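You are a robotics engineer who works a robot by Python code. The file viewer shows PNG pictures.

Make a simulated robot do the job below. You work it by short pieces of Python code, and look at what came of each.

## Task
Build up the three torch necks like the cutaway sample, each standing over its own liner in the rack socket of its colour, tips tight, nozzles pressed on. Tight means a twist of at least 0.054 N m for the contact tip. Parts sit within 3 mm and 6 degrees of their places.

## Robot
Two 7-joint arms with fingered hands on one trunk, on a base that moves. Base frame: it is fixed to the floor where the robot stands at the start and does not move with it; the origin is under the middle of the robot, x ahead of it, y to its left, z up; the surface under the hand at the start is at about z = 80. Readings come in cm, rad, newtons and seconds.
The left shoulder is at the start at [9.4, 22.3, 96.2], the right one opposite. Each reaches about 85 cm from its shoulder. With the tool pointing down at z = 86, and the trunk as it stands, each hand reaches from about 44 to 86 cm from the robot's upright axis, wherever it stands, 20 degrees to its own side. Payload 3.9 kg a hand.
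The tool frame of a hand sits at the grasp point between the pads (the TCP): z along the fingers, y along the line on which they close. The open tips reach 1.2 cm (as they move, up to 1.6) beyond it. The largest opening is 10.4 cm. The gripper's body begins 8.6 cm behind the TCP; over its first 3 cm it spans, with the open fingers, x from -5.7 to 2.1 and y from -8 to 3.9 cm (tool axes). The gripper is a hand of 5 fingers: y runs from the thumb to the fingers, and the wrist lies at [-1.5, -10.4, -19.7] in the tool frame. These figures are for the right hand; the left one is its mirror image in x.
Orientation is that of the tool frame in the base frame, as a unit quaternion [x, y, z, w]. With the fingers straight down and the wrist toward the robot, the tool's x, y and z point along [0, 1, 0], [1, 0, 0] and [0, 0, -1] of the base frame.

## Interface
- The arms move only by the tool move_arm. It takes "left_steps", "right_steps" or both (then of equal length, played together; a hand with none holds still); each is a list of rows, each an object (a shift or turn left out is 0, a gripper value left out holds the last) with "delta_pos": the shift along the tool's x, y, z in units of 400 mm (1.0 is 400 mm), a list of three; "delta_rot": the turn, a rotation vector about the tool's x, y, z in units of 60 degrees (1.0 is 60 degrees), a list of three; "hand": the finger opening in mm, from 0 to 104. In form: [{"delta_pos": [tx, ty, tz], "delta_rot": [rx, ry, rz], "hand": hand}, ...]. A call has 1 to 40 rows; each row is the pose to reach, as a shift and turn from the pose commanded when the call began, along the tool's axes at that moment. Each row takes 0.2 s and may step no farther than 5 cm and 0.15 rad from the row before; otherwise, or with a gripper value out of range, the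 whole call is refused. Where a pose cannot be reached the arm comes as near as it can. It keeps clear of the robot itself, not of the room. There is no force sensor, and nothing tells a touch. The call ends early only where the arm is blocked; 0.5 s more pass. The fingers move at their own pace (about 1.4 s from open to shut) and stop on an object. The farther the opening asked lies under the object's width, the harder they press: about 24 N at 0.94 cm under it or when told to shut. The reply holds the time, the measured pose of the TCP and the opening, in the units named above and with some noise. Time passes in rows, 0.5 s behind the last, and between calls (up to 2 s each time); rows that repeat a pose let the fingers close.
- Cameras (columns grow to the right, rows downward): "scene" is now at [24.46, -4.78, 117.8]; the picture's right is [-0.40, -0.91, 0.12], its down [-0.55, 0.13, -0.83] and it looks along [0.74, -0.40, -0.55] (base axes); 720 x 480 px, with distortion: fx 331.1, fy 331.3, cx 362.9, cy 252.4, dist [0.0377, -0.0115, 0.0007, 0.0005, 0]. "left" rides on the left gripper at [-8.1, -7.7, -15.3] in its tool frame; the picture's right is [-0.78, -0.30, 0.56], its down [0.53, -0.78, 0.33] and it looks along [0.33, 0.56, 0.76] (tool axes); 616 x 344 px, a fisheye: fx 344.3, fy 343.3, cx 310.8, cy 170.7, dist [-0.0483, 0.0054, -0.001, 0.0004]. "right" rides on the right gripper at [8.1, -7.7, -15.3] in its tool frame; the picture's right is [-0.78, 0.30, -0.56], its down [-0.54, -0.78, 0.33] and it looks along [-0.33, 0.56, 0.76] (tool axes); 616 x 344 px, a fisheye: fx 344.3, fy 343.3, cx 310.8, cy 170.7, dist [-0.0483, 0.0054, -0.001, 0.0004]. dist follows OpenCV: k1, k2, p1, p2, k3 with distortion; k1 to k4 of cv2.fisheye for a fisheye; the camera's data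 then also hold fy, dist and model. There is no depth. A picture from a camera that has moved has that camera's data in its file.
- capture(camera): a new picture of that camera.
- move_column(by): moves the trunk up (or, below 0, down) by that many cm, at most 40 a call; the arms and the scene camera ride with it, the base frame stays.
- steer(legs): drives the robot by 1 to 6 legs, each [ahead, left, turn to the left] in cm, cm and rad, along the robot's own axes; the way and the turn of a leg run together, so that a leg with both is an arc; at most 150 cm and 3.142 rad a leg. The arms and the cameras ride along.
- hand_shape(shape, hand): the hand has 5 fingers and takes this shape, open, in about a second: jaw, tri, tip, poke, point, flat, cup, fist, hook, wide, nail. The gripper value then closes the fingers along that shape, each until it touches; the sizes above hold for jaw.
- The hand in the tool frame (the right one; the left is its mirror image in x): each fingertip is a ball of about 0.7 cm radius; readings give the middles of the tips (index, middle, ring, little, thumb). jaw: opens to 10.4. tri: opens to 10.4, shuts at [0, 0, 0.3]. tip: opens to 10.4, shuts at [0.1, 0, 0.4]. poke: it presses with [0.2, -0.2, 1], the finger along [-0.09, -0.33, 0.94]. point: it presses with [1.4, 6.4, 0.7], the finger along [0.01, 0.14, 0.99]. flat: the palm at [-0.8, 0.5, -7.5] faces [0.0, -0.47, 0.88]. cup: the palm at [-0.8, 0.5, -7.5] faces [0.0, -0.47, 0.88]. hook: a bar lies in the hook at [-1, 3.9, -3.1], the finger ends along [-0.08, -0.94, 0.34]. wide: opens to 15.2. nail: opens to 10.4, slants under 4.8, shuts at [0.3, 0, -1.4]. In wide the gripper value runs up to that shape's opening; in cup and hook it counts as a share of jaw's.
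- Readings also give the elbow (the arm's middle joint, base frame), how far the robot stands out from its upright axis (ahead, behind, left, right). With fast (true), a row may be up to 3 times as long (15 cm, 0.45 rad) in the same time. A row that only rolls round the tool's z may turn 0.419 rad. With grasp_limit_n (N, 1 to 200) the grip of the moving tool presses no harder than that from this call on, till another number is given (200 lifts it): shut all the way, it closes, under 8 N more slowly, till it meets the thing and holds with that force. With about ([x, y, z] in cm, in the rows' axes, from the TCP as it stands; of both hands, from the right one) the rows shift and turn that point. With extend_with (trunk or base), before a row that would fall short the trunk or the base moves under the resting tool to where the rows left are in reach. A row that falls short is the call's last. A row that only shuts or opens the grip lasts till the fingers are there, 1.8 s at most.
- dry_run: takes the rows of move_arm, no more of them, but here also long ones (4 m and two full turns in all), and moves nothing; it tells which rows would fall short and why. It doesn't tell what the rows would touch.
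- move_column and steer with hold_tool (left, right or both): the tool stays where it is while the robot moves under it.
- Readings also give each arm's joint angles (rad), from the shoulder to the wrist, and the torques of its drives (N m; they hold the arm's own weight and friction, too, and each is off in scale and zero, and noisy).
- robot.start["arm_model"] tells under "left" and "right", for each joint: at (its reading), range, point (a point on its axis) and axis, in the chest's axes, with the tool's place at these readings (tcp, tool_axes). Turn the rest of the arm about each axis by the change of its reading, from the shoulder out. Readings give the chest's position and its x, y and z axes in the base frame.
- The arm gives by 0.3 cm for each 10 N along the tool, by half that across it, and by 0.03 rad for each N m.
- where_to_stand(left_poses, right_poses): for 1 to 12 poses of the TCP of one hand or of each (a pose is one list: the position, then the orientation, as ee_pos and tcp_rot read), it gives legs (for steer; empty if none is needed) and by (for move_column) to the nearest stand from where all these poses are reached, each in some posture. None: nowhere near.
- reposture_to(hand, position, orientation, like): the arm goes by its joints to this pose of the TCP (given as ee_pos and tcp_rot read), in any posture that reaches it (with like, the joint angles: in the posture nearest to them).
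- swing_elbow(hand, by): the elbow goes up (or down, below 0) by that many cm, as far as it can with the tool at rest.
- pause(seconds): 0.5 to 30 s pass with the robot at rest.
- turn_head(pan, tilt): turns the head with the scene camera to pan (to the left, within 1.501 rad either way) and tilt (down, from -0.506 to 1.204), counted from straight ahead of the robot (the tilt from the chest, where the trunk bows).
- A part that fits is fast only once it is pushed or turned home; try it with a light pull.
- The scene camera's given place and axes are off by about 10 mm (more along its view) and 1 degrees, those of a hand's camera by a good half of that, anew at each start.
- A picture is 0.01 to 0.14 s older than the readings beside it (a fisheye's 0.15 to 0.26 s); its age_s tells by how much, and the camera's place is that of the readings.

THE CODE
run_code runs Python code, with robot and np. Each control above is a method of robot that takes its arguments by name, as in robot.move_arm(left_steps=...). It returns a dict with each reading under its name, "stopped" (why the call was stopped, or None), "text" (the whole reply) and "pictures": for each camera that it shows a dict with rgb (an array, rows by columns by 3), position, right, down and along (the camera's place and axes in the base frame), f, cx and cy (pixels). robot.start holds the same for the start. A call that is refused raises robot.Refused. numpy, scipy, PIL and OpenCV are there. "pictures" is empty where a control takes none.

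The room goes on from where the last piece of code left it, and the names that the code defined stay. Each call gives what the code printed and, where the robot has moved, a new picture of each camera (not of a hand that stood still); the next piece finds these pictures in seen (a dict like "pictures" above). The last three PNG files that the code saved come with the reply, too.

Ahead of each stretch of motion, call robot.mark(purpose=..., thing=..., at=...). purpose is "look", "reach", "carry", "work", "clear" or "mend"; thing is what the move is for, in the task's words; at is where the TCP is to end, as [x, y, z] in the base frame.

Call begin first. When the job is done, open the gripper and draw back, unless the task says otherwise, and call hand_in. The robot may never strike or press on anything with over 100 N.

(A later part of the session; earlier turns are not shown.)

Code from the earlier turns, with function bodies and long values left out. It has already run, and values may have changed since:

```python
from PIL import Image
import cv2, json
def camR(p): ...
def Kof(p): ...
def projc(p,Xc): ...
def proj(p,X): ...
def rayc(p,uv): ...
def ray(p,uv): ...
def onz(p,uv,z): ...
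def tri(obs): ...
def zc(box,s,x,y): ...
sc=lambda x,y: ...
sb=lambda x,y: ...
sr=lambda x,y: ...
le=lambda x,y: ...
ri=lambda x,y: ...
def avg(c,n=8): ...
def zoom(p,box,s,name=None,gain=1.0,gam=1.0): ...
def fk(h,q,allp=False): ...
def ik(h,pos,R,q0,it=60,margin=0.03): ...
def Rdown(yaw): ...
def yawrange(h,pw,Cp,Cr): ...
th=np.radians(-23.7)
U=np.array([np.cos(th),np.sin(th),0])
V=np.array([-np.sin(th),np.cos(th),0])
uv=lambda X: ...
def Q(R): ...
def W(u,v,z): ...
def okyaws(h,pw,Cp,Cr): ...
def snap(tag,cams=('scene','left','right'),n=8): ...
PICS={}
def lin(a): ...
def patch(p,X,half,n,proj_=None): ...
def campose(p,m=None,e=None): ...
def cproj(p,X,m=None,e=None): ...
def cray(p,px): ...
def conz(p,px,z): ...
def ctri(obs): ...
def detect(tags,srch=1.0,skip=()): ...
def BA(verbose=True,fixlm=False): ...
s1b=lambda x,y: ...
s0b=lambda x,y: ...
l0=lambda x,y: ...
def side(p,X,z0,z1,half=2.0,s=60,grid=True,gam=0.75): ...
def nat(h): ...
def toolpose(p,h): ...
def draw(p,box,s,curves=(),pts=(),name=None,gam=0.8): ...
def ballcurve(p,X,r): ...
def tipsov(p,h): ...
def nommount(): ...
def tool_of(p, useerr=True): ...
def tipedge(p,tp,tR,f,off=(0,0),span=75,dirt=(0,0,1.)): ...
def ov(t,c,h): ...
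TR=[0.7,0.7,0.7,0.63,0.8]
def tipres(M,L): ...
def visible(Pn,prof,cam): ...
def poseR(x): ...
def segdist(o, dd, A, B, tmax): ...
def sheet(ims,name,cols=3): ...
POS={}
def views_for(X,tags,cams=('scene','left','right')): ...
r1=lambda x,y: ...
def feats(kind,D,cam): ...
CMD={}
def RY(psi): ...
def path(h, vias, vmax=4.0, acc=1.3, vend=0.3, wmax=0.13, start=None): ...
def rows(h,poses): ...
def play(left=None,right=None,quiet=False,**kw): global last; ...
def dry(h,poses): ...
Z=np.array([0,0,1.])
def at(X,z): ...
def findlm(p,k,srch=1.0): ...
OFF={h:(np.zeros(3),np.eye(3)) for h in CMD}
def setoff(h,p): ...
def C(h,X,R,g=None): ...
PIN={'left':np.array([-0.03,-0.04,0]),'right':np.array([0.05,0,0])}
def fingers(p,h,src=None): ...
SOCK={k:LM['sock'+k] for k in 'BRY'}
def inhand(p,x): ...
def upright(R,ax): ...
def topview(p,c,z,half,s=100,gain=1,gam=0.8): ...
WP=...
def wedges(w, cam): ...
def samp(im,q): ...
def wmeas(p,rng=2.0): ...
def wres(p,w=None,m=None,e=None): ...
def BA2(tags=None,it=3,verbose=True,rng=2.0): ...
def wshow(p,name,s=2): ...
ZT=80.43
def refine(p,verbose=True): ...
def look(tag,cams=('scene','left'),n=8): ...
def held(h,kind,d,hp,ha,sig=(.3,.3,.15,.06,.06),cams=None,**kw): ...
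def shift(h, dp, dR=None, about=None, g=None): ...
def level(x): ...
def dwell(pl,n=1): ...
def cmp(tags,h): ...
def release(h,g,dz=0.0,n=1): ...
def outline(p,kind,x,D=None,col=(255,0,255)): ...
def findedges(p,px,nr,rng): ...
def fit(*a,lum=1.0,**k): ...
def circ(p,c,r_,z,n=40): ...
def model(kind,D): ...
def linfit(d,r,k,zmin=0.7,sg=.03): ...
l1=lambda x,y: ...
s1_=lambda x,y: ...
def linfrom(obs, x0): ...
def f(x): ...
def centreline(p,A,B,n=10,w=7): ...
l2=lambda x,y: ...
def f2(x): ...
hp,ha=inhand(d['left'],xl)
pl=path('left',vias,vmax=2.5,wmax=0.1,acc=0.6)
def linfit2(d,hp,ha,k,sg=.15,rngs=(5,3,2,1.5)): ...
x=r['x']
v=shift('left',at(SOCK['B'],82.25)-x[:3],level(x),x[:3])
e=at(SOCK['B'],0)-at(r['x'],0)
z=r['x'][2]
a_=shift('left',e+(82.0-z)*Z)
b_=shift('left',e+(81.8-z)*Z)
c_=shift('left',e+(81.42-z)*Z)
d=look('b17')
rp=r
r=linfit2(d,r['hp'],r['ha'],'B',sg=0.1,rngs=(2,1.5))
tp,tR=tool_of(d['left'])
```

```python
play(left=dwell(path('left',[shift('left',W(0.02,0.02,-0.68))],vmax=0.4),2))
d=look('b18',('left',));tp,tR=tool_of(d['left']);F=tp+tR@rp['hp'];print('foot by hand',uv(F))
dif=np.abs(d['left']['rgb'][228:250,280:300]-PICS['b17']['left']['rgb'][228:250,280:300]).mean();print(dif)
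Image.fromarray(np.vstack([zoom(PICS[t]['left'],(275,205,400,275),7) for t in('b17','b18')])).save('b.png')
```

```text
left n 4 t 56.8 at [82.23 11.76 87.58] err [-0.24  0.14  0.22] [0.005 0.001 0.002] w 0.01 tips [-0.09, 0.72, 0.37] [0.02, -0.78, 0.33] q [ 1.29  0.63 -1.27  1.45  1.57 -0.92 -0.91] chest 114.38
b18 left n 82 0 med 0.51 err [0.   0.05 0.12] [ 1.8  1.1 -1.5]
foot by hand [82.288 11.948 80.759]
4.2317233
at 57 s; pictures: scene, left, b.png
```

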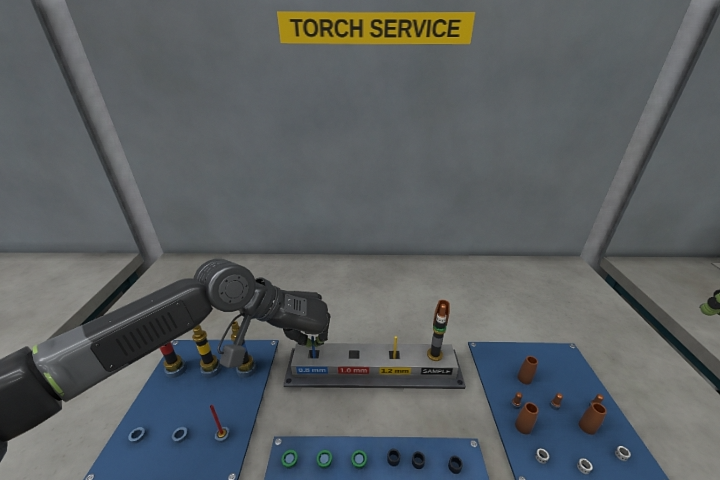

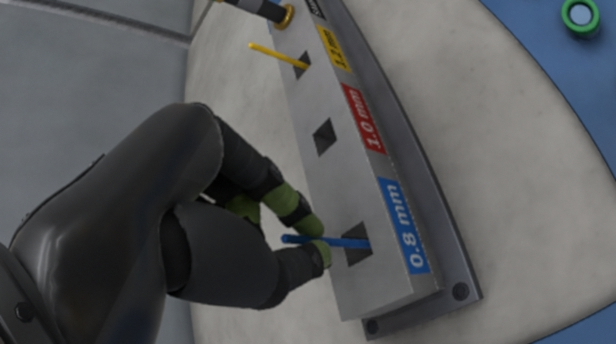

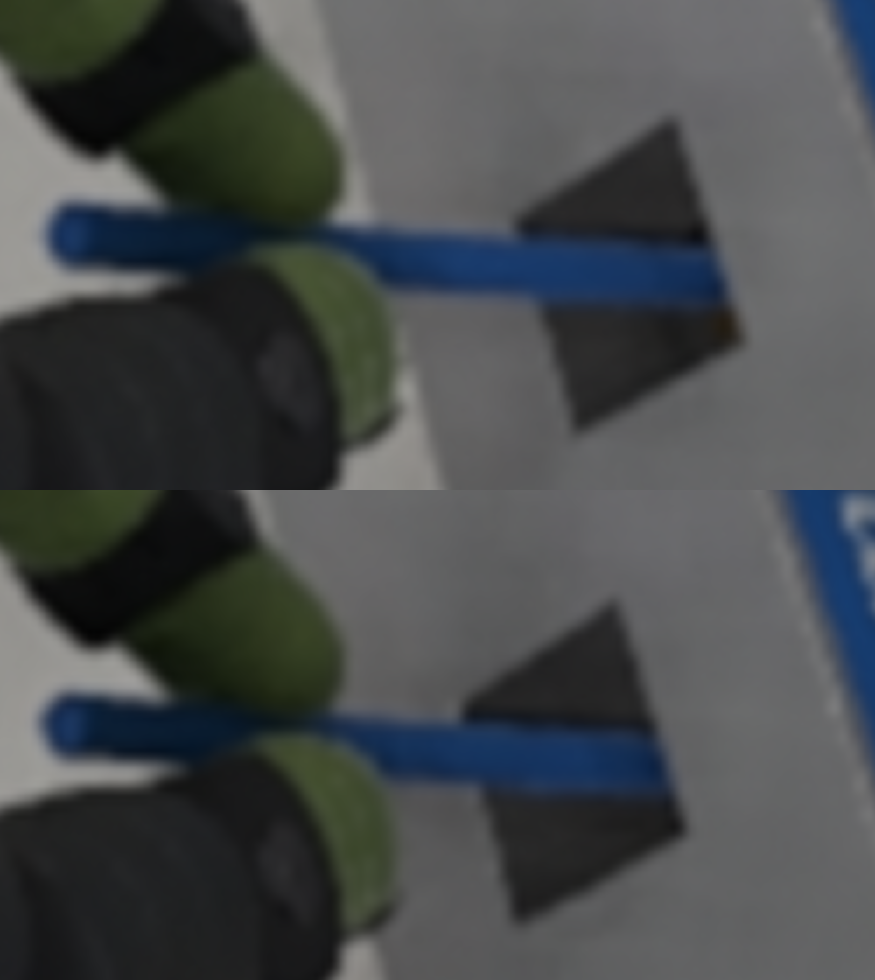

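```python
robot.mark(purpose='clear',thing='blue liner',at=at(SOCK['B'],94).tolist())
play(left=release('left',18))
OFF['left']=(W(-0.15,0.22,0.2),np.eye(3));PIN['left']=np.array([-0.05,0.0,0]);RL=RY(-85)
robot.mark(purpose='reach',thing='red liner',at=at(POS['linR'],87.2).tolist())
tg=at(POS['linR'],87.2)-RL@PIN['left'];p0,R0=CMD['left']
pl=path('left',[(p0+3.5*Z,R0,18),(W(73,17,95.5),RL,18),C('left',tg+4*Z,RL,16),C('left',tg,RL,16)]);dry('left',pl)
play(left=dwell(pl,3))
d=look('c1');tp,tR=tool_of(d['left']);cmp(['c1'],'left');oc=fingers(d['left'],'left')
r=fit('liner',[d['left'],d['scene'],PICS['a2']['left'],PICS['b2']['left']],[*POS['linR'],0,0],sig=(1,1,.001,.001,.001),zmin=0.9,zmax=8,occ=[oc,oc,None,None]);POS['linR']=r['x'][:3];print(uv(POS['linR']),r['med'],'in hand',tR.T@(at(POS['linR'],86.8)-tp));ims=r['ims'][:2]
q=fit('liner',[d['scene']],[*SOCK['B'][:2],80.7,0,0],sig=(.05,.05,.3,.02,.02),zmin=4);print(uv(q['x'][:3]),q['x'][3:]);sheet(ims+q['ims'],'a.png',3)
```

```text
left n 1 t 58.5 at [82.22 11.79 87.57] err [-0.24  0.17  0.21] [0.004 0.001 0.004] w 1.62 tips [0.08, 1.59, 0.42] [0.0, -1.74, 0.35] q [ 1.29  0.63 -1.27  1.45  1.57 -0.92 -0.91] chest 114.38
every row is in reach
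left fingertips at the last pose, as now bent (base frame): [[72.3, -5.6, 86.8], [73.7, -4.0, 92.0], [75.4, -4.3, 92.8], [76.6, -4.6, 93.5], [73.4, -2.5, 86.9]]
left n 15 t 62.3 at [68.42 25.45 87.28] err [-0.1   0.15  0.28] [ 0.006 -0.     0.005] w 1.45 tips [-0.06, 1.53, 0.42] [0.0, -1.61, 0.37] q [ 1.2   1.05 -1.23  1.72  1.87 -1.16 -0.96] chest 114.66
c1 scene n 132 4 med 0.29 err [-0.01 -0.03 -0.01] [ 0.2  0.  -0.4]
c1 left n 63 3 med 0.32 err [-0.18 -0.01  0.06] [-0.3  1.1  0.6]
c1 fit [68.19 25.49 87.36] cam [ 0.19  0.02 -0.06] [ 1. -1. -1.] ee [ 0.24 -0.04 -0.08] [ 3. -3.  2.] fk [0.12 0.08 0.08] [-1. -6. -1.]
[68.326 25.46  80.43 ] [0.19, 0.21, 0.21, 0.1] in hand [0.14  0.04  0.558]
[82.312 11.979 80.668] [ 0.006 -0.004]
at 62 s; pictures: scene, left, a.png
```

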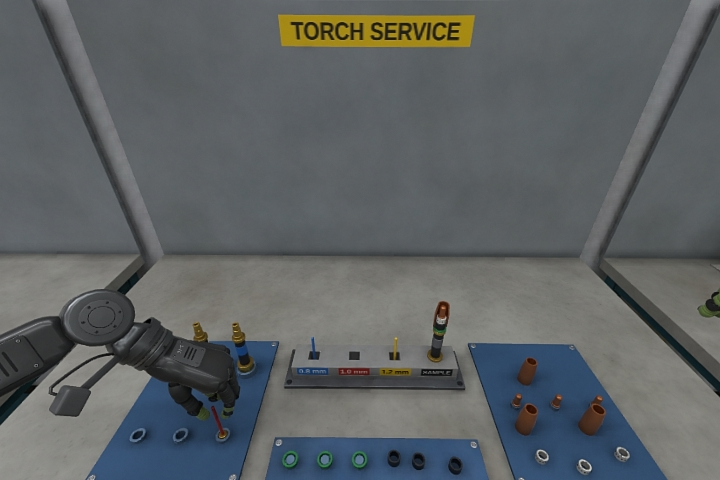

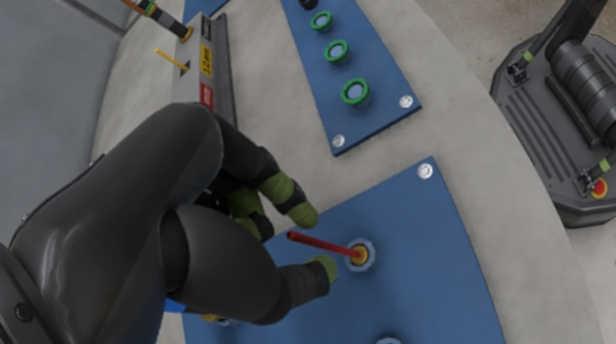

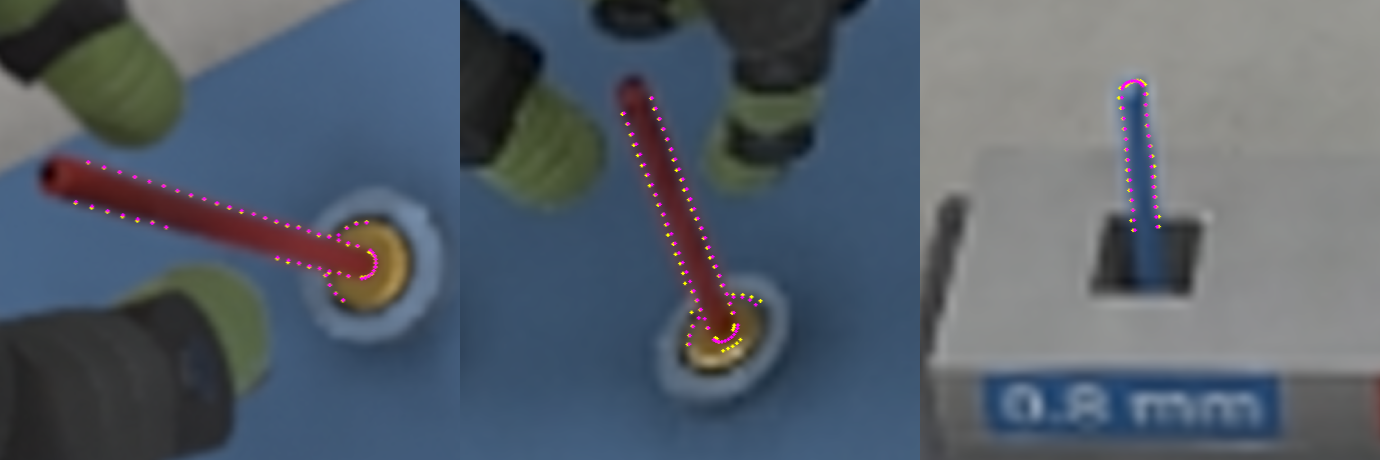

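```python
last=robot.pause(seconds=0.5)
d=look('c2');tp,tR=tool_of(d['left']);cmp(['c1','c2'],'left');print('in hand',tR.T@(at(POS['linR'],86.8)-tp),last['chest position'])
```

```text
c2 scene n 131 4 med 0.27 err [-0.01 -0.02 -0.02] [ 0.1  0.1 -0.4]
c2 left n 64 3 med 0.40 err [-0.05 -0.07 -0.01] [-0.2  0.9  0.7]
c1 fit [68.19 25.49 87.36] cam [ 0.19  0.02 -0.06] [ 1. -1. -1.] ee [ 0.24 -0.04 -0.08] [ 3. -3.  2.] fk [0.12 0.08 0.08] [-1. -6. -1.]
c2 fit [68.31 25.43 87.29] cam [0.06 0.07 0.01] [ 1. -1. -1.] ee [ 0.11  0.02 -0.01] [ 3. -3.  1.] fk [-0.07  0.13  0.07] [-2. -4. -1.]
in hand [ 0.015 -0.025  0.488] [21.99, -7.41, 114.66]
at 63 s; pictures: scene
```

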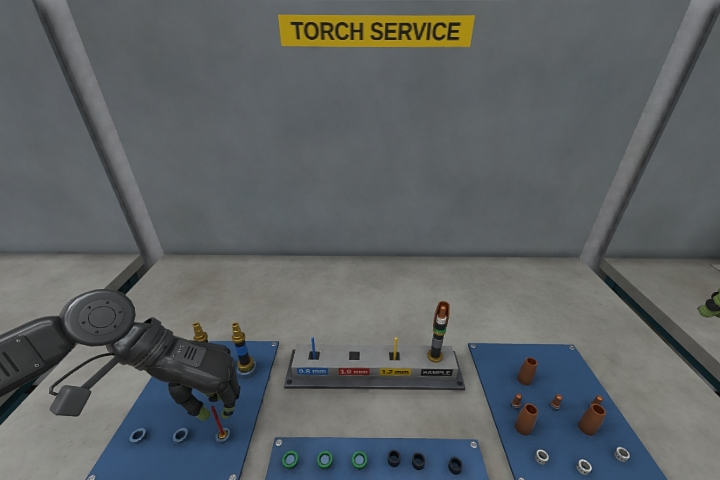

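```python
p_,R_=CMD['left'];play(left=[(p_,R_,0)],grasp_limit_n=6)
hp=np.array([0.03,-0.3,6.86]);ha=np.array([-0.005,0.045,-1]);ha/=np.linalg.norm(ha)
robot.mark(purpose='carry',thing='red liner to the red socket',at=at(SOCK['R'],87.5).tolist())
Rt=upright(RL,ha);tg=at(SOCK['R'],84.7)-Rt@hp;p0,R0=CMD['left']
pl=path('left',[(p0+3*Z,R0,None),(W(71,17,94.5),R0,None),(W(78,5,95),Rt,None),C('left',tg+2.0*Z,Rt),C('left',tg,Rt)])
play(left=dwell(pl,5))
d=look('c3');r=linfit2(d,hp,ha,'R')
```

```text
left n 1 t 63.9 at [68.42 25.45 87.28] err [-0.1   0.15  0.28] [ 0.006 -0.     0.005] w 0.02 tips [-0.14, 0.58, 0.43] [0.07, -0.84, 0.34] q [ 1.2   1.05 -1.23  1.72  1.87 -1.16 -0.96] chest 114.66
left n 18 t 68.5 at [82.28  4.06 91.66] err [-0.2   0.3   0.29] [ 0.008 -0.002 -0.003] w 0.02 tips [-0.25, 0.55, 0.3] [0.01, -1.02, 0.3] q [ 1.42  0.31 -1.25  1.05  1.78 -1.21 -0.87] chest 114.38
c3 scene n 126 5 med 0.28 err [ 0.01 -0.02 -0.01] [ 0.   0.4 -0.2]
c3 left n 66 2 med 0.55 err [ 0.09 -0.23 -0.08] [ 2.   1.6 -1.3]
foot [82.264  4.24  85.04 ] off [-0.056  0.268] lean [ 0.005 -0.034] hand [-0.015 -0.62   6.509] [-0.001  0.073 -0.997] pinch [-0.025 -0.171] fingers [-0.12  -0.235] [69, 56] [0.67, 0.2] [0.011 0.016 0.029 0.006 0.004]
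at 68 s; pictures: scene, left, a.png
```

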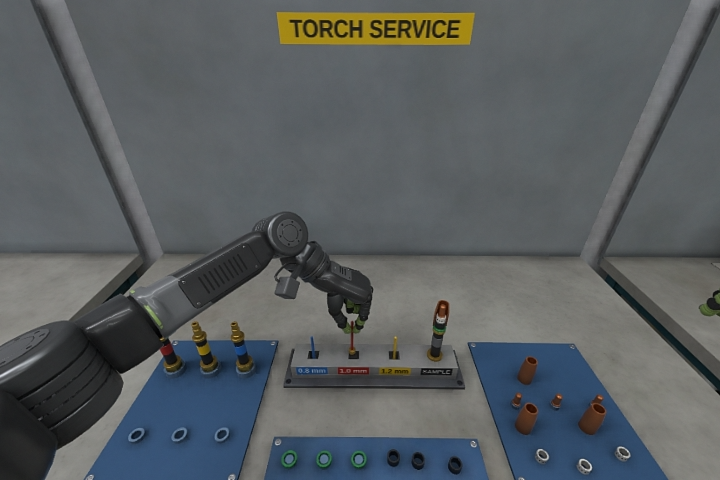

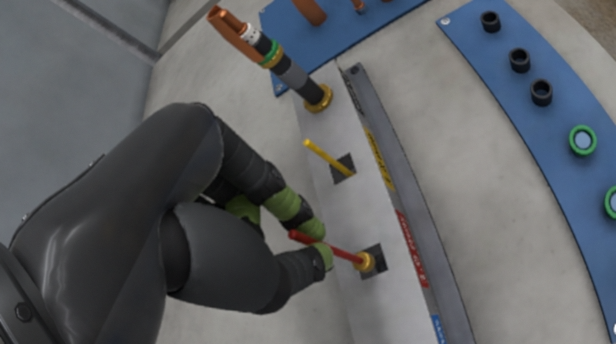

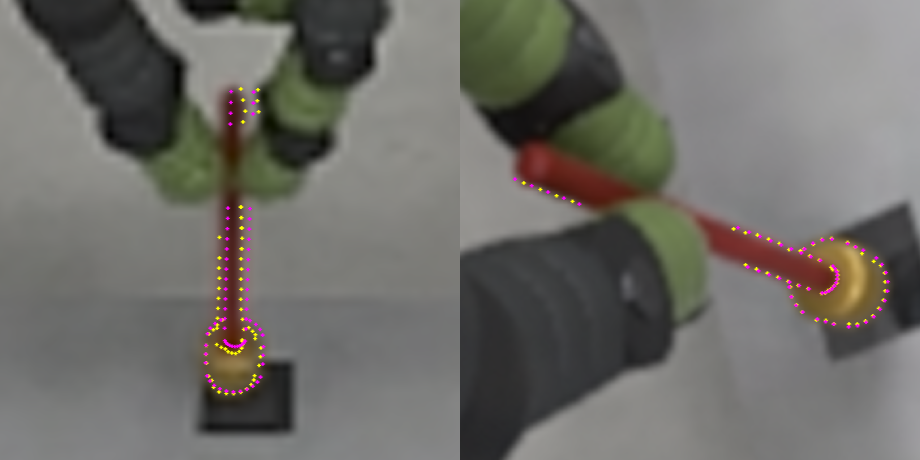

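```python
def rodline(p,x,zs,col,w=4):
    # middles of the rod in a picture, by its colour
    out=[];a=poseR(x)[:,2];im=p['rgb'].astype(np.float32)
    for z in zs:
        c=cproj(p,x[:3]+z*a)[0];t=cproj(p,x[:3]+(z+.1)*a)[0]-c;t/=np.linalg.norm(t);nr=np.array([-t[1],t[0]]);s=np.arange(-w,w+.01,.1)
        v=samp(im,c+s[:,None]*nr);g=v@col;g=np.clip(g-0.5*(g.max()+g.min()),0,None);out.append(c+nr*(g@s)/g.sum())
    return out
tp,tR=tool_of(d['left'])
for hp_,ha_ in(([0.0,-0.6,6.8],[-0.02,0.045,-1]),([-0.1,-0.7,6.6],[-0.03,0.04,-1])):
    r=linfit2(d,np.array(hp_),np.array(ha_),'R',rngs=(2,2,1.5,1.5))
```

```text
foot [82.28   4.226 85.077] off [-0.039  0.254] lean [-0.038  0.002] hand [-0.    -0.603  6.472] [-0.042  0.034 -0.999] pinch [-0.253 -0.399] fingers [-0.12  -0.235] [67, 59] [0.3, 0.19] [0.01  0.015 0.029 0.005 0.003]
foot [82.273  4.231 85.089] off [-0.047  0.259] lean [-0.036  0.001] hand [-0.008 -0.608  6.46 ] [-0.04   0.035 -0.999] pinch [-0.25  -0.395] fingers [-0.12  -0.235] [67, 59] [0.28, 0.2] [0.01  0.015 0.029 0.005 0.003]
at 68 s; pictures: a.png
```

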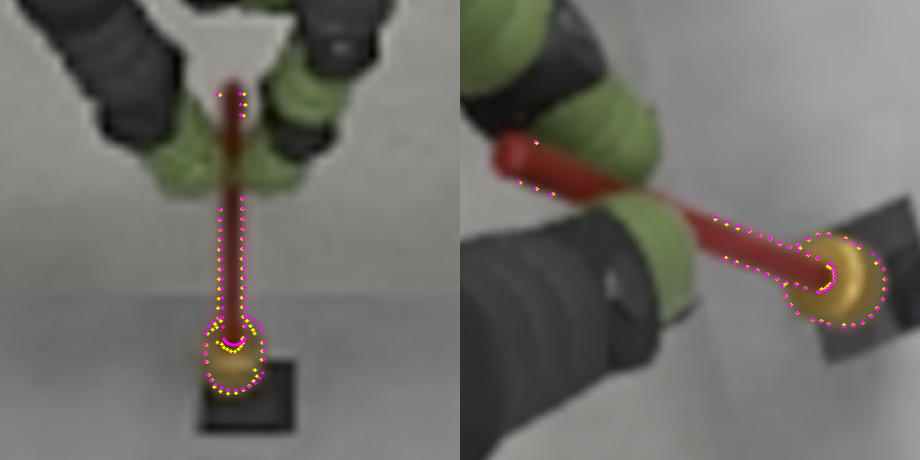

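```python
cmp(['c3','b15','b16','b17'],'left')
def ovs(t,c,h,src=None):
    p=PICS[t][c];tp,tR=tool_of(PICS[t][src or h]);f=p['rd'][h+'_fingertips']
    return [(ballcurve(p,tp+tR@np.array(f[i]),TR[i]),(255,0,255)) for i in(0,4)]
ims=[]
for t in('c3','b15','c2'):
    p=PICS[t]['scene'];c=cproj(p,tool_of(PICS[t]['left'])[0])[0];ims.append(draw(p,(c[0]-15,c[1]-15,c[0]+15,c[1]+40),15,ovs(t,'scene','left'),pts=[(cproj(p,wedges(WP,p['position'])[0]),(0,255,255))]))
Image.fromarray(np.hstack(ims)).save('a.png')
p=d['left'];e,nr,ok,ty=p['W'];a=cproj(p,wedges(WP,np.array(p['position']))[0])
draw(p,(200,0,616,344),3.3,ovs('c3','left','left'),pts=[(e[ok],(255,255,0)),(a[ok],(255,0,255)),outline(p,'liner',np.r_[at(SOCK['Y'],80.7),0,0]),outline(p,'neck',np.r_[at(SOCK['S'],81.65),0,0])],name='b.png');
```

```text
c3 fit [82.34  3.88 91.57] cam [-0.04  0.22  0.11] [-1. -2.  1.] ee [-0.06  0.19  0.09] [ 2. -2. -1.] fk [-0.16  0.17  0.13] [-3. -3. -1.]
b15 fit [82.24 11.91 89.89] cam [ 0.02 -0.02 -0.11] [-2. -2.  1.] ee [ 0.01  0.08 -0.03] [ 0.  0. -1.] fk [-0.16  0.16  0.2 ] [-2. -2. -0.]
b16 fit [82.22 11.98 89.14] cam [-0.1  -0.01 -0.07] [ 0. -1.  0.] ee [0.02 0.01 0.08] [-0. -1.  1.] fk [-0.19  0.18  0.13] [-3. -1. -0.]
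b17 fit [82.23 11.87 88.27] cam [0.03 0.   0.11] [-0. -1.  1.] ee [-0.02 -0.02  0.08] [1. 1. 2.] fk [-0.26  0.14  0.15] [-1. -1. -1.]
at 68 s; pictures: a.png, b.png
```

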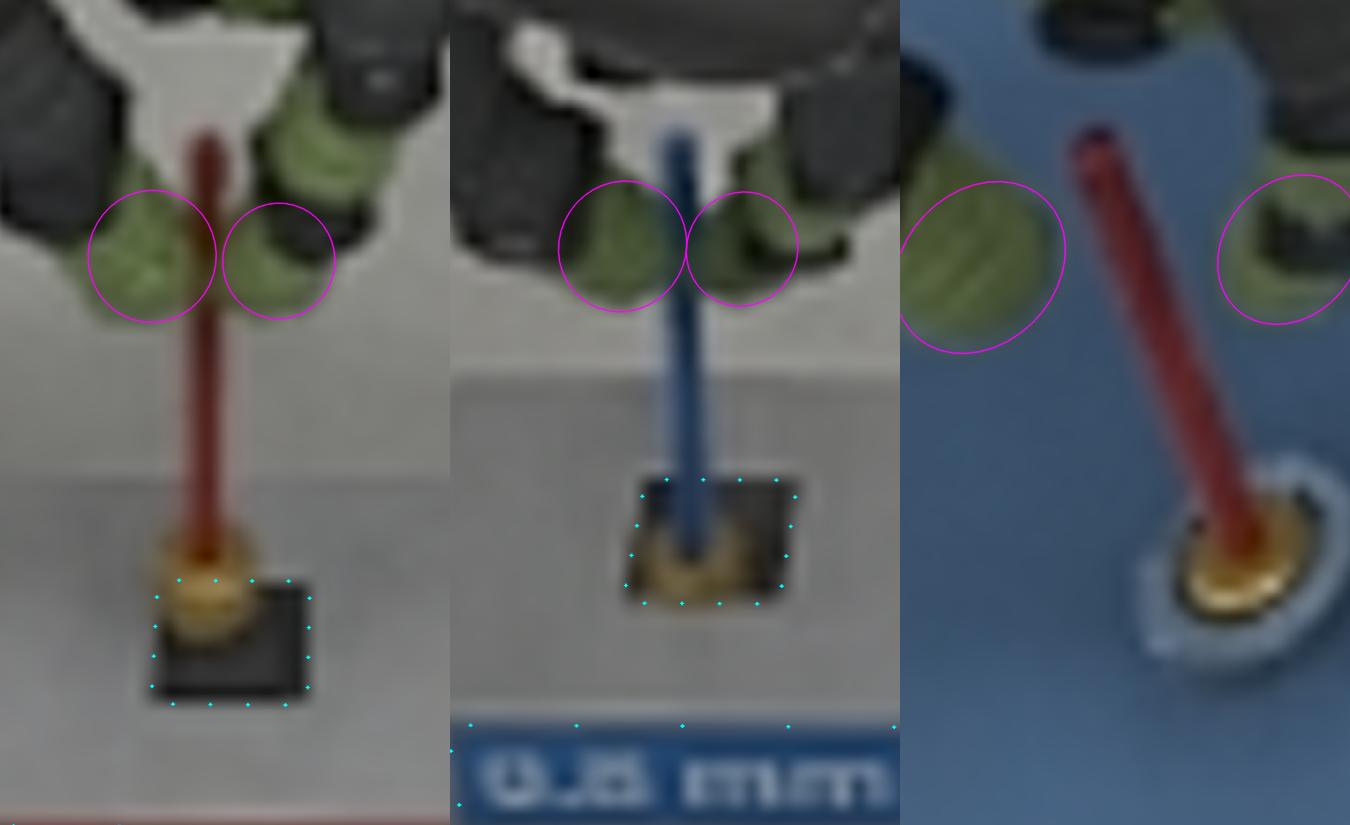

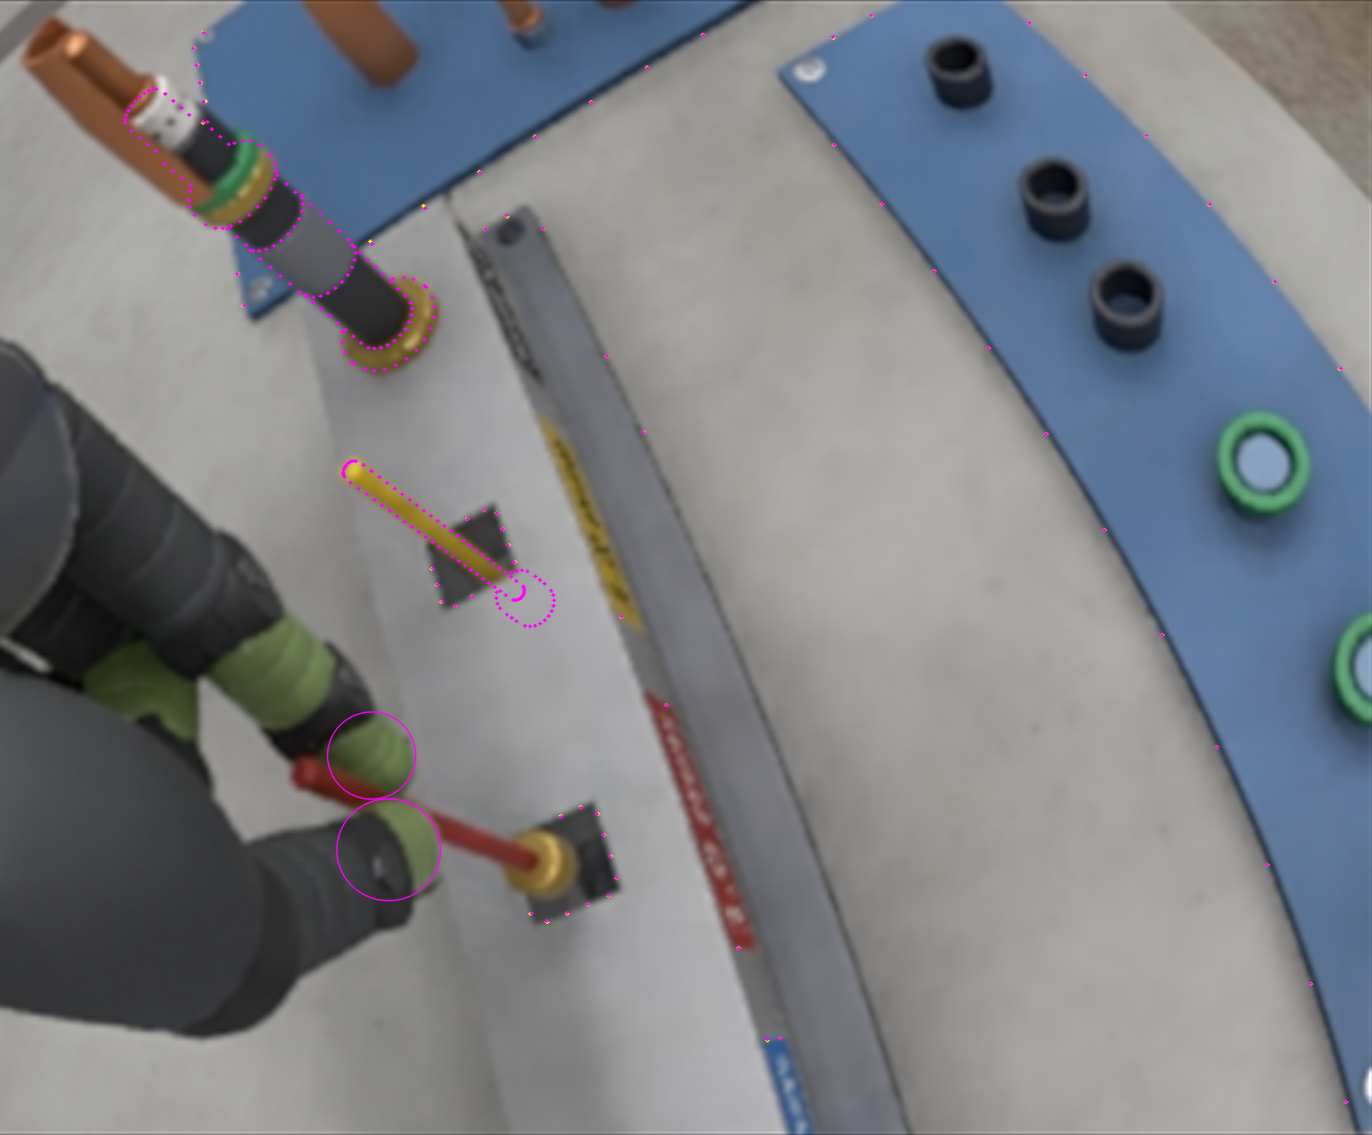

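```python
a_=shift('left',W(-0.05,-0.18,-0.45));b_=shift('left',W(-0.05,-0.18,-2.35))
play(left=dwell(path('left',[a_,b_],vmax=0.8),4))
d=look('c4');cmp(['c4'],'left');r=linfit2(d,np.array([0.12,-0.48,6.8]),np.array([-0.035,0.04,-1]),'R',rngs=(2,2,1.5,1.5))
```

```text
left n 8 t 70.2 at [82.17  3.91 89.25] err [-0.25  0.33  0.23] [ 0.008 -0.002 -0.003] w 0.02 tips [-0.25, 0.55, 0.3] [0.01, -1.02, 0.3] q [ 1.4   0.31 -1.28  1.04  1.79 -1.17 -0.89] chest 114.35
c4 scene n 120 5 med 0.25 err [ 0.   -0.01 -0.01] [ 0.1  0.4 -0.5]
c4 left n 70 1 med 0.58 err [-0.02  0.03 -0.02] [0.2 0.8 0.2]
c4 fit [82.15  3.83 89.27] cam [ 0.03 -0.03  0.03] [ 0. -1. -0.] ee [ 0.02  0.07 -0.02] [ 4. -1. -2.] fk [-0.23  0.14  0.  ] [-1. -0. -2.]
foot [82.185  4.099 82.515] off [-0.135  0.127] lean [-0.02 -0.01] hand [ 0.079 -0.532  6.738] [-0.024  0.049 -0.999] pinch [-0.073 -0.221] fingers [-0.12  -0.235] [53, 44] [0.21, 0.18] [0.014 0.021 0.037 0.005 0.003]
at 70 s; pictures: scene, left, a.png
```

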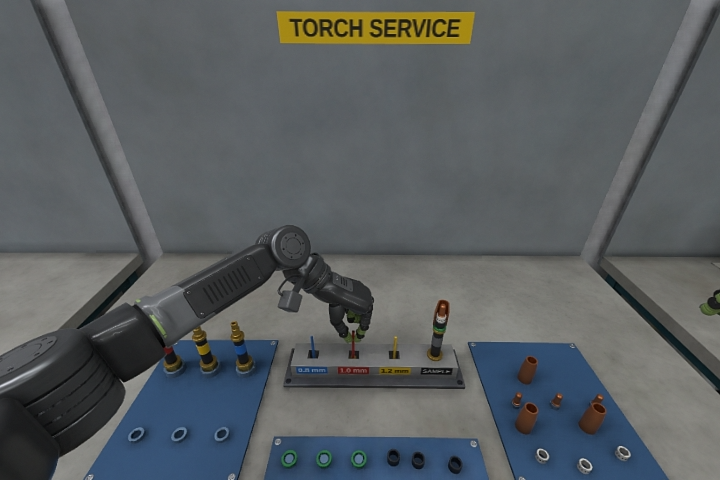

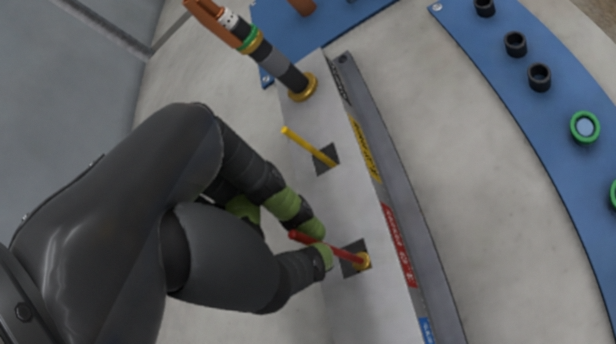

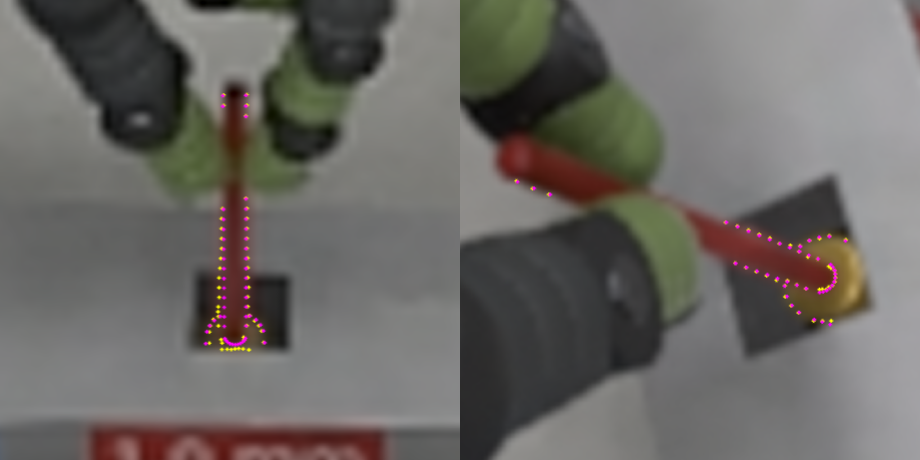

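```python
z=r['x'][2]-0.04;e=W(0.125,-0.115,0)
play(left=dwell([shift('left',0.6*e-0.25*Z),shift('left',e+(81.95-z)*Z)],3))
d=look('c5');r=linfit2(d,r['hp'],r['ha'],'R',sg=0.06,rngs=(2,1.5,1.5))
e=at(SOCK['R'],0)-at(r['x'],0)
if np.linalg.norm(e)<0.08:
    z=r['x'][2];rp=r
    play(left=dwell([shift('left',e-0.1*Z),shift('left',e+(81.7-z)*Z),shift('left',e+(81.4-z)*Z)],3))
    d=look('c6');tp,tR=tool_of(d['left']);print('foot by hand',uv(tp+tR@rp['hp']))
    Image.fromarray(np.vstack([zoom(PICS[t]['left'],(275,215,400,285),7) for t in('c5','c6')])).save('b.png')
```

```text
left n 5 t 71.3 at [82.25  3.78 88.77] err [-0.3   0.31  0.28] [ 0.008 -0.002 -0.003] w 0.02 tips [-0.25, 0.55, 0.3] [0.01, -1.02, 0.3] q [ 1.39  0.3  -1.28  1.03  1.78 -1.17 -0.9 ] chest 114.35
c5 scene n 121 4 med 0.28 err [ 0.   -0.01 -0.01] [ 0.1  0.4 -0.5]
c5 left n 68 1 med 0.45 err [ 0.08 -0.02 -0.01] [ 0.6  0.9 -1.8]
foot [82.305  4.008 81.997] off [-0.015  0.036] lean [-0.018 -0.013] hand [ 0.07  -0.54   6.707] [-0.022  0.051 -0.998] pinch [-0.068 -0.216] fingers [-0.12  -0.235] [40, 44] [0.3, 0.18] [0.014 0.023 0.039 0.006 0.003]
left n 6 t 72.6 at [82.38  3.74 88.24] err [-0.19  0.31  0.35] [ 0.008 -0.002 -0.003] w 0.02 tips [-0.25, 0.55, 0.3] [0.01, -1.02, 0.3] q [ 1.38  0.3  -1.28  1.02  1.78 -1.16 -0.91] chest 114.35
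c6 scene n 119 4 med 0.28 err [ 0.   -0.01 -0.01] [ 0.1  0.3 -0.5]
c6 left n 61 1 med 0.40 err [-0.03 -0.05 -0.13] [-0.1  0.5 -0.6]
foot by hand [82.381  3.922 81.427]
at 73 s; pictures: scene, left, a.png, b.png
```

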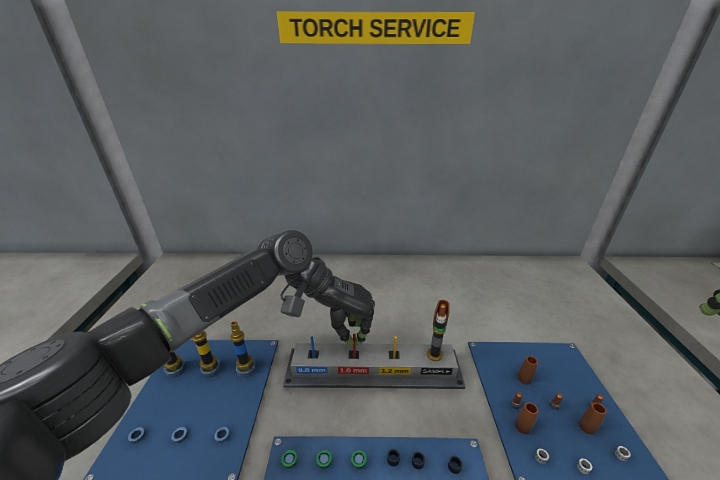

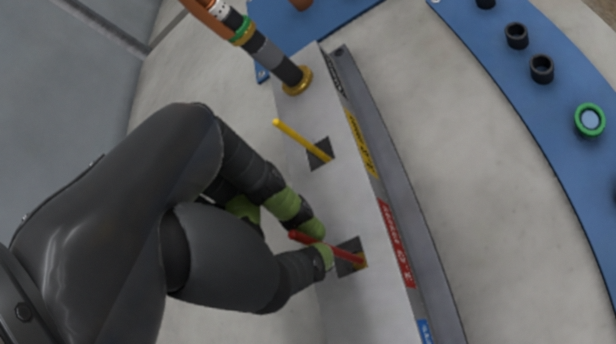

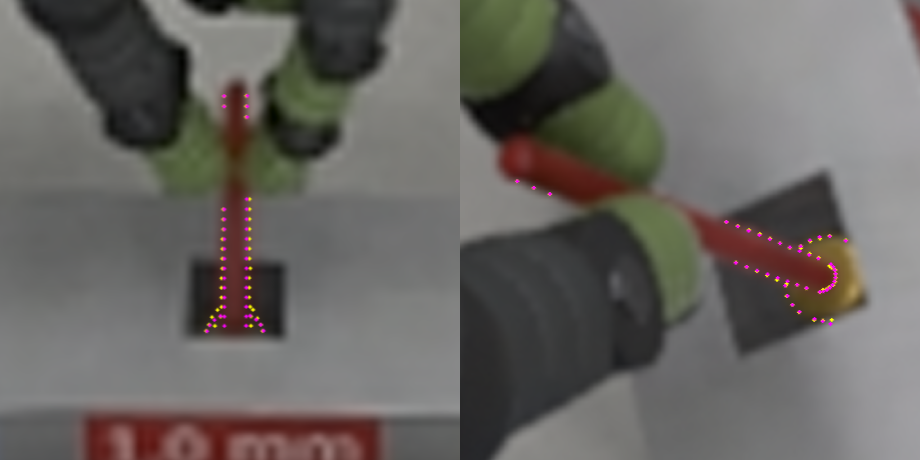

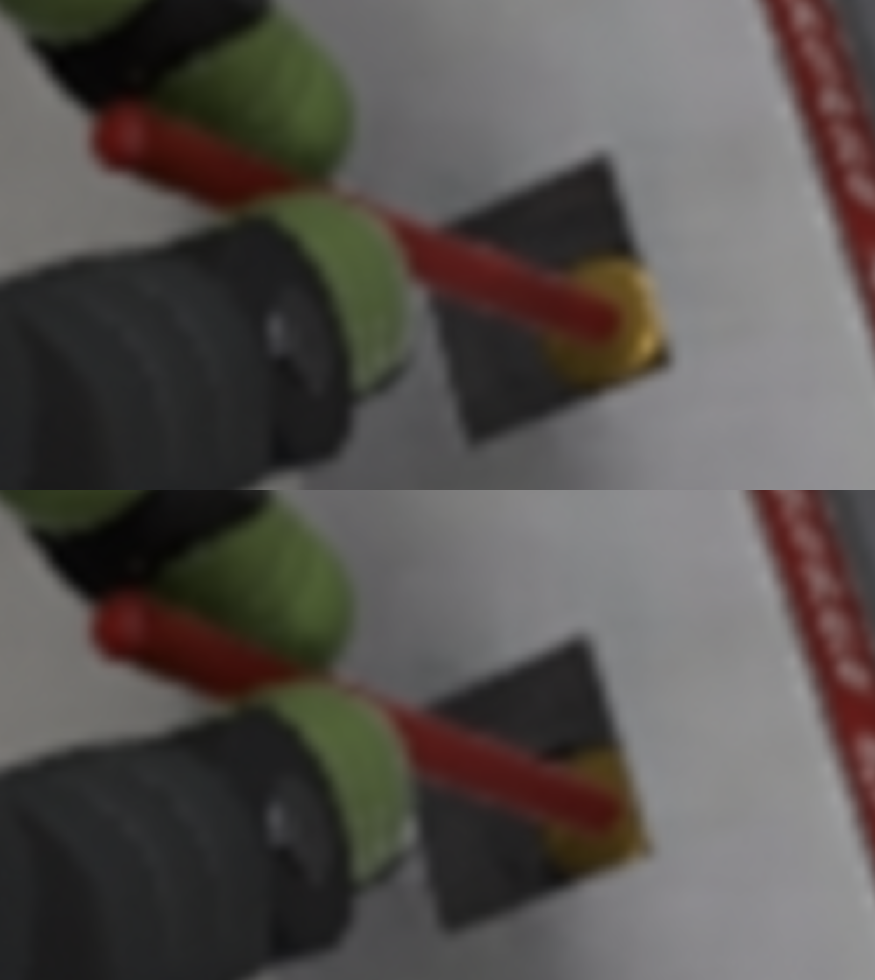

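```python
play(left=dwell(path('left',[shift('left',W(-0.02,0.02,-0.65))],vmax=0.4),2))
d=look('c7',('left',));tp,tR=tool_of(d['left']);print('foot by hand',uv(tp+tR@rp['hp']))
Image.fromarray(np.vstack([zoom(PICS[t]['left'],(275,215,400,285),5) for t in('c6','c7')])).save('b.png')
for k in('neckB','neckY','neckR'):
    vs=[PICS[t][c] for t,c in(('a1','left'),('a2','left'),('b2','left'),('s1','scene'),('s0','scene'),('s3','scene')) if not(k=='neckR' and c=='left') and not(k=='neckY' and t=='b2')]
    q=fit('neck',vs,[*POS[k][:2],ZT,0,0],sig=(1,1,.001,.001,.001),free=['zf0','zf1','zb0','zb1','zc0','zc1','z1','rf','rb','rc','r1','r2','rband']);POS[k]=q['x'][:3];print(k,uv(POS[k]),q['med'],q['D'])
    if k=='neckY': Dn=q['D']
def sq(p,c,hs,z,yaw=0,R=np.eye(3)):
    a=th+yaw+np.pi/4+np.arange(5)*np.pi/2;return cproj(p,c+np.c_[hs*2**.5*np.cos(a),hs*2**.5*np.sin(a),z+0*a]@R.T)
ims=[]
for k,t,c in(('neckB','s1','scene'),('neckY','s1','scene'),('neckR','s1','scene'),('neckB','b2','left'),('neckY','a2','left'),('neckR','a1','left'),('neckB','s0','scene'),('neckY','s0','scene'),('neckR','s0','scene')):
    p=PICS[t][c];cc=cproj(p,POS[k]+1.8*Z)[0];h_=2.4*p['f']/np.linalg.norm(POS[k]-p['position'])*(1.25 if c=='scene' else 1.1)
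    ims.append(cv2.resize(draw(p,(cc[0]-h_,cc[1]-h_,cc[0]+h_,cc[1]+h_),460/2/h_,[(sq(p,POS[k],0.95,z),(255,0,255)) for z in(1.0,)],gam=0.55),(460,460)))
sheet(ims,'a.png')
```

```text
left n 4 t 73.5 at [82.39  3.72 87.51] err [-0.15  0.27  0.27] [ 0.008 -0.002 -0.003] w 0.02 tips [-0.25, 0.55, 0.3] [0.01, -1.02, 0.3] q [ 1.37  0.3  -1.28  1.01  1.78 -1.16 -0.92] chest 114.35
c7 left n 61 1 med 0.56 err [ 0.01 -0.03  0.05] [-0.   0.6 -1.7]
foot by hand [82.38   3.954 80.778]
neckB [81.301 25.492 80.43 ] [0.1, 0.19, 0.19, 0.1, 0.1, 0.1] {'rf': 1.486, 'zf0': 2.834, 'zf1': 3.035, 'rb': 0.918, 'rband': 0.961, 'zb0': 5.831, 'zb1': 8.097, 'rc': 1.172, 'zc0': 9.405, 'zc1': 10.027, 'r3': 0.8, 'z3': 10.4, 'r2': 0.678, 'z2': 11.75, 'r1': 0.58, 'z1': 12.968, 'rh': 0.3}
neckY [81.297 32.499 80.43 ] [0.19, 0.18, 0.1, 0.11, 0.1] {'rf': 1.499, 'zf0': 2.846, 'zf1': 3.035, 'rb': 0.916, 'rband': 0.96, 'zb0': 5.814, 'zb1': 8.108, 'rc': 1.173, 'zc0': 9.407, 'zc1': 10.03, 'r3': 0.8, 'z3': 10.4, 'r2': 0.67, 'z2': 11.75, 'r1': 0.574, 'z1': 12.993, 'rh': 0.3}
neckR [81.304 39.516 80.43 ] [0.1, 0.1, 0.1] {'rf': 1.483, 'zf0': 2.827, 'zf1': 3.003, 'rb': 0.927, 'rband': 0.974, 'zb0': 5.825, 'zb1': 8.084, 'rc': 1.179, 'zc0': 9.405, 'zc1': 10.012, 'r3': 0.8, 'z3': 10.4, 'r2': 0.675, 'z2': 11.75, 'r1': 0.581, 'z1': 12.92, 'rh': 0.3}
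at 74 s; pictures: scene, left, b.png, a.png
```

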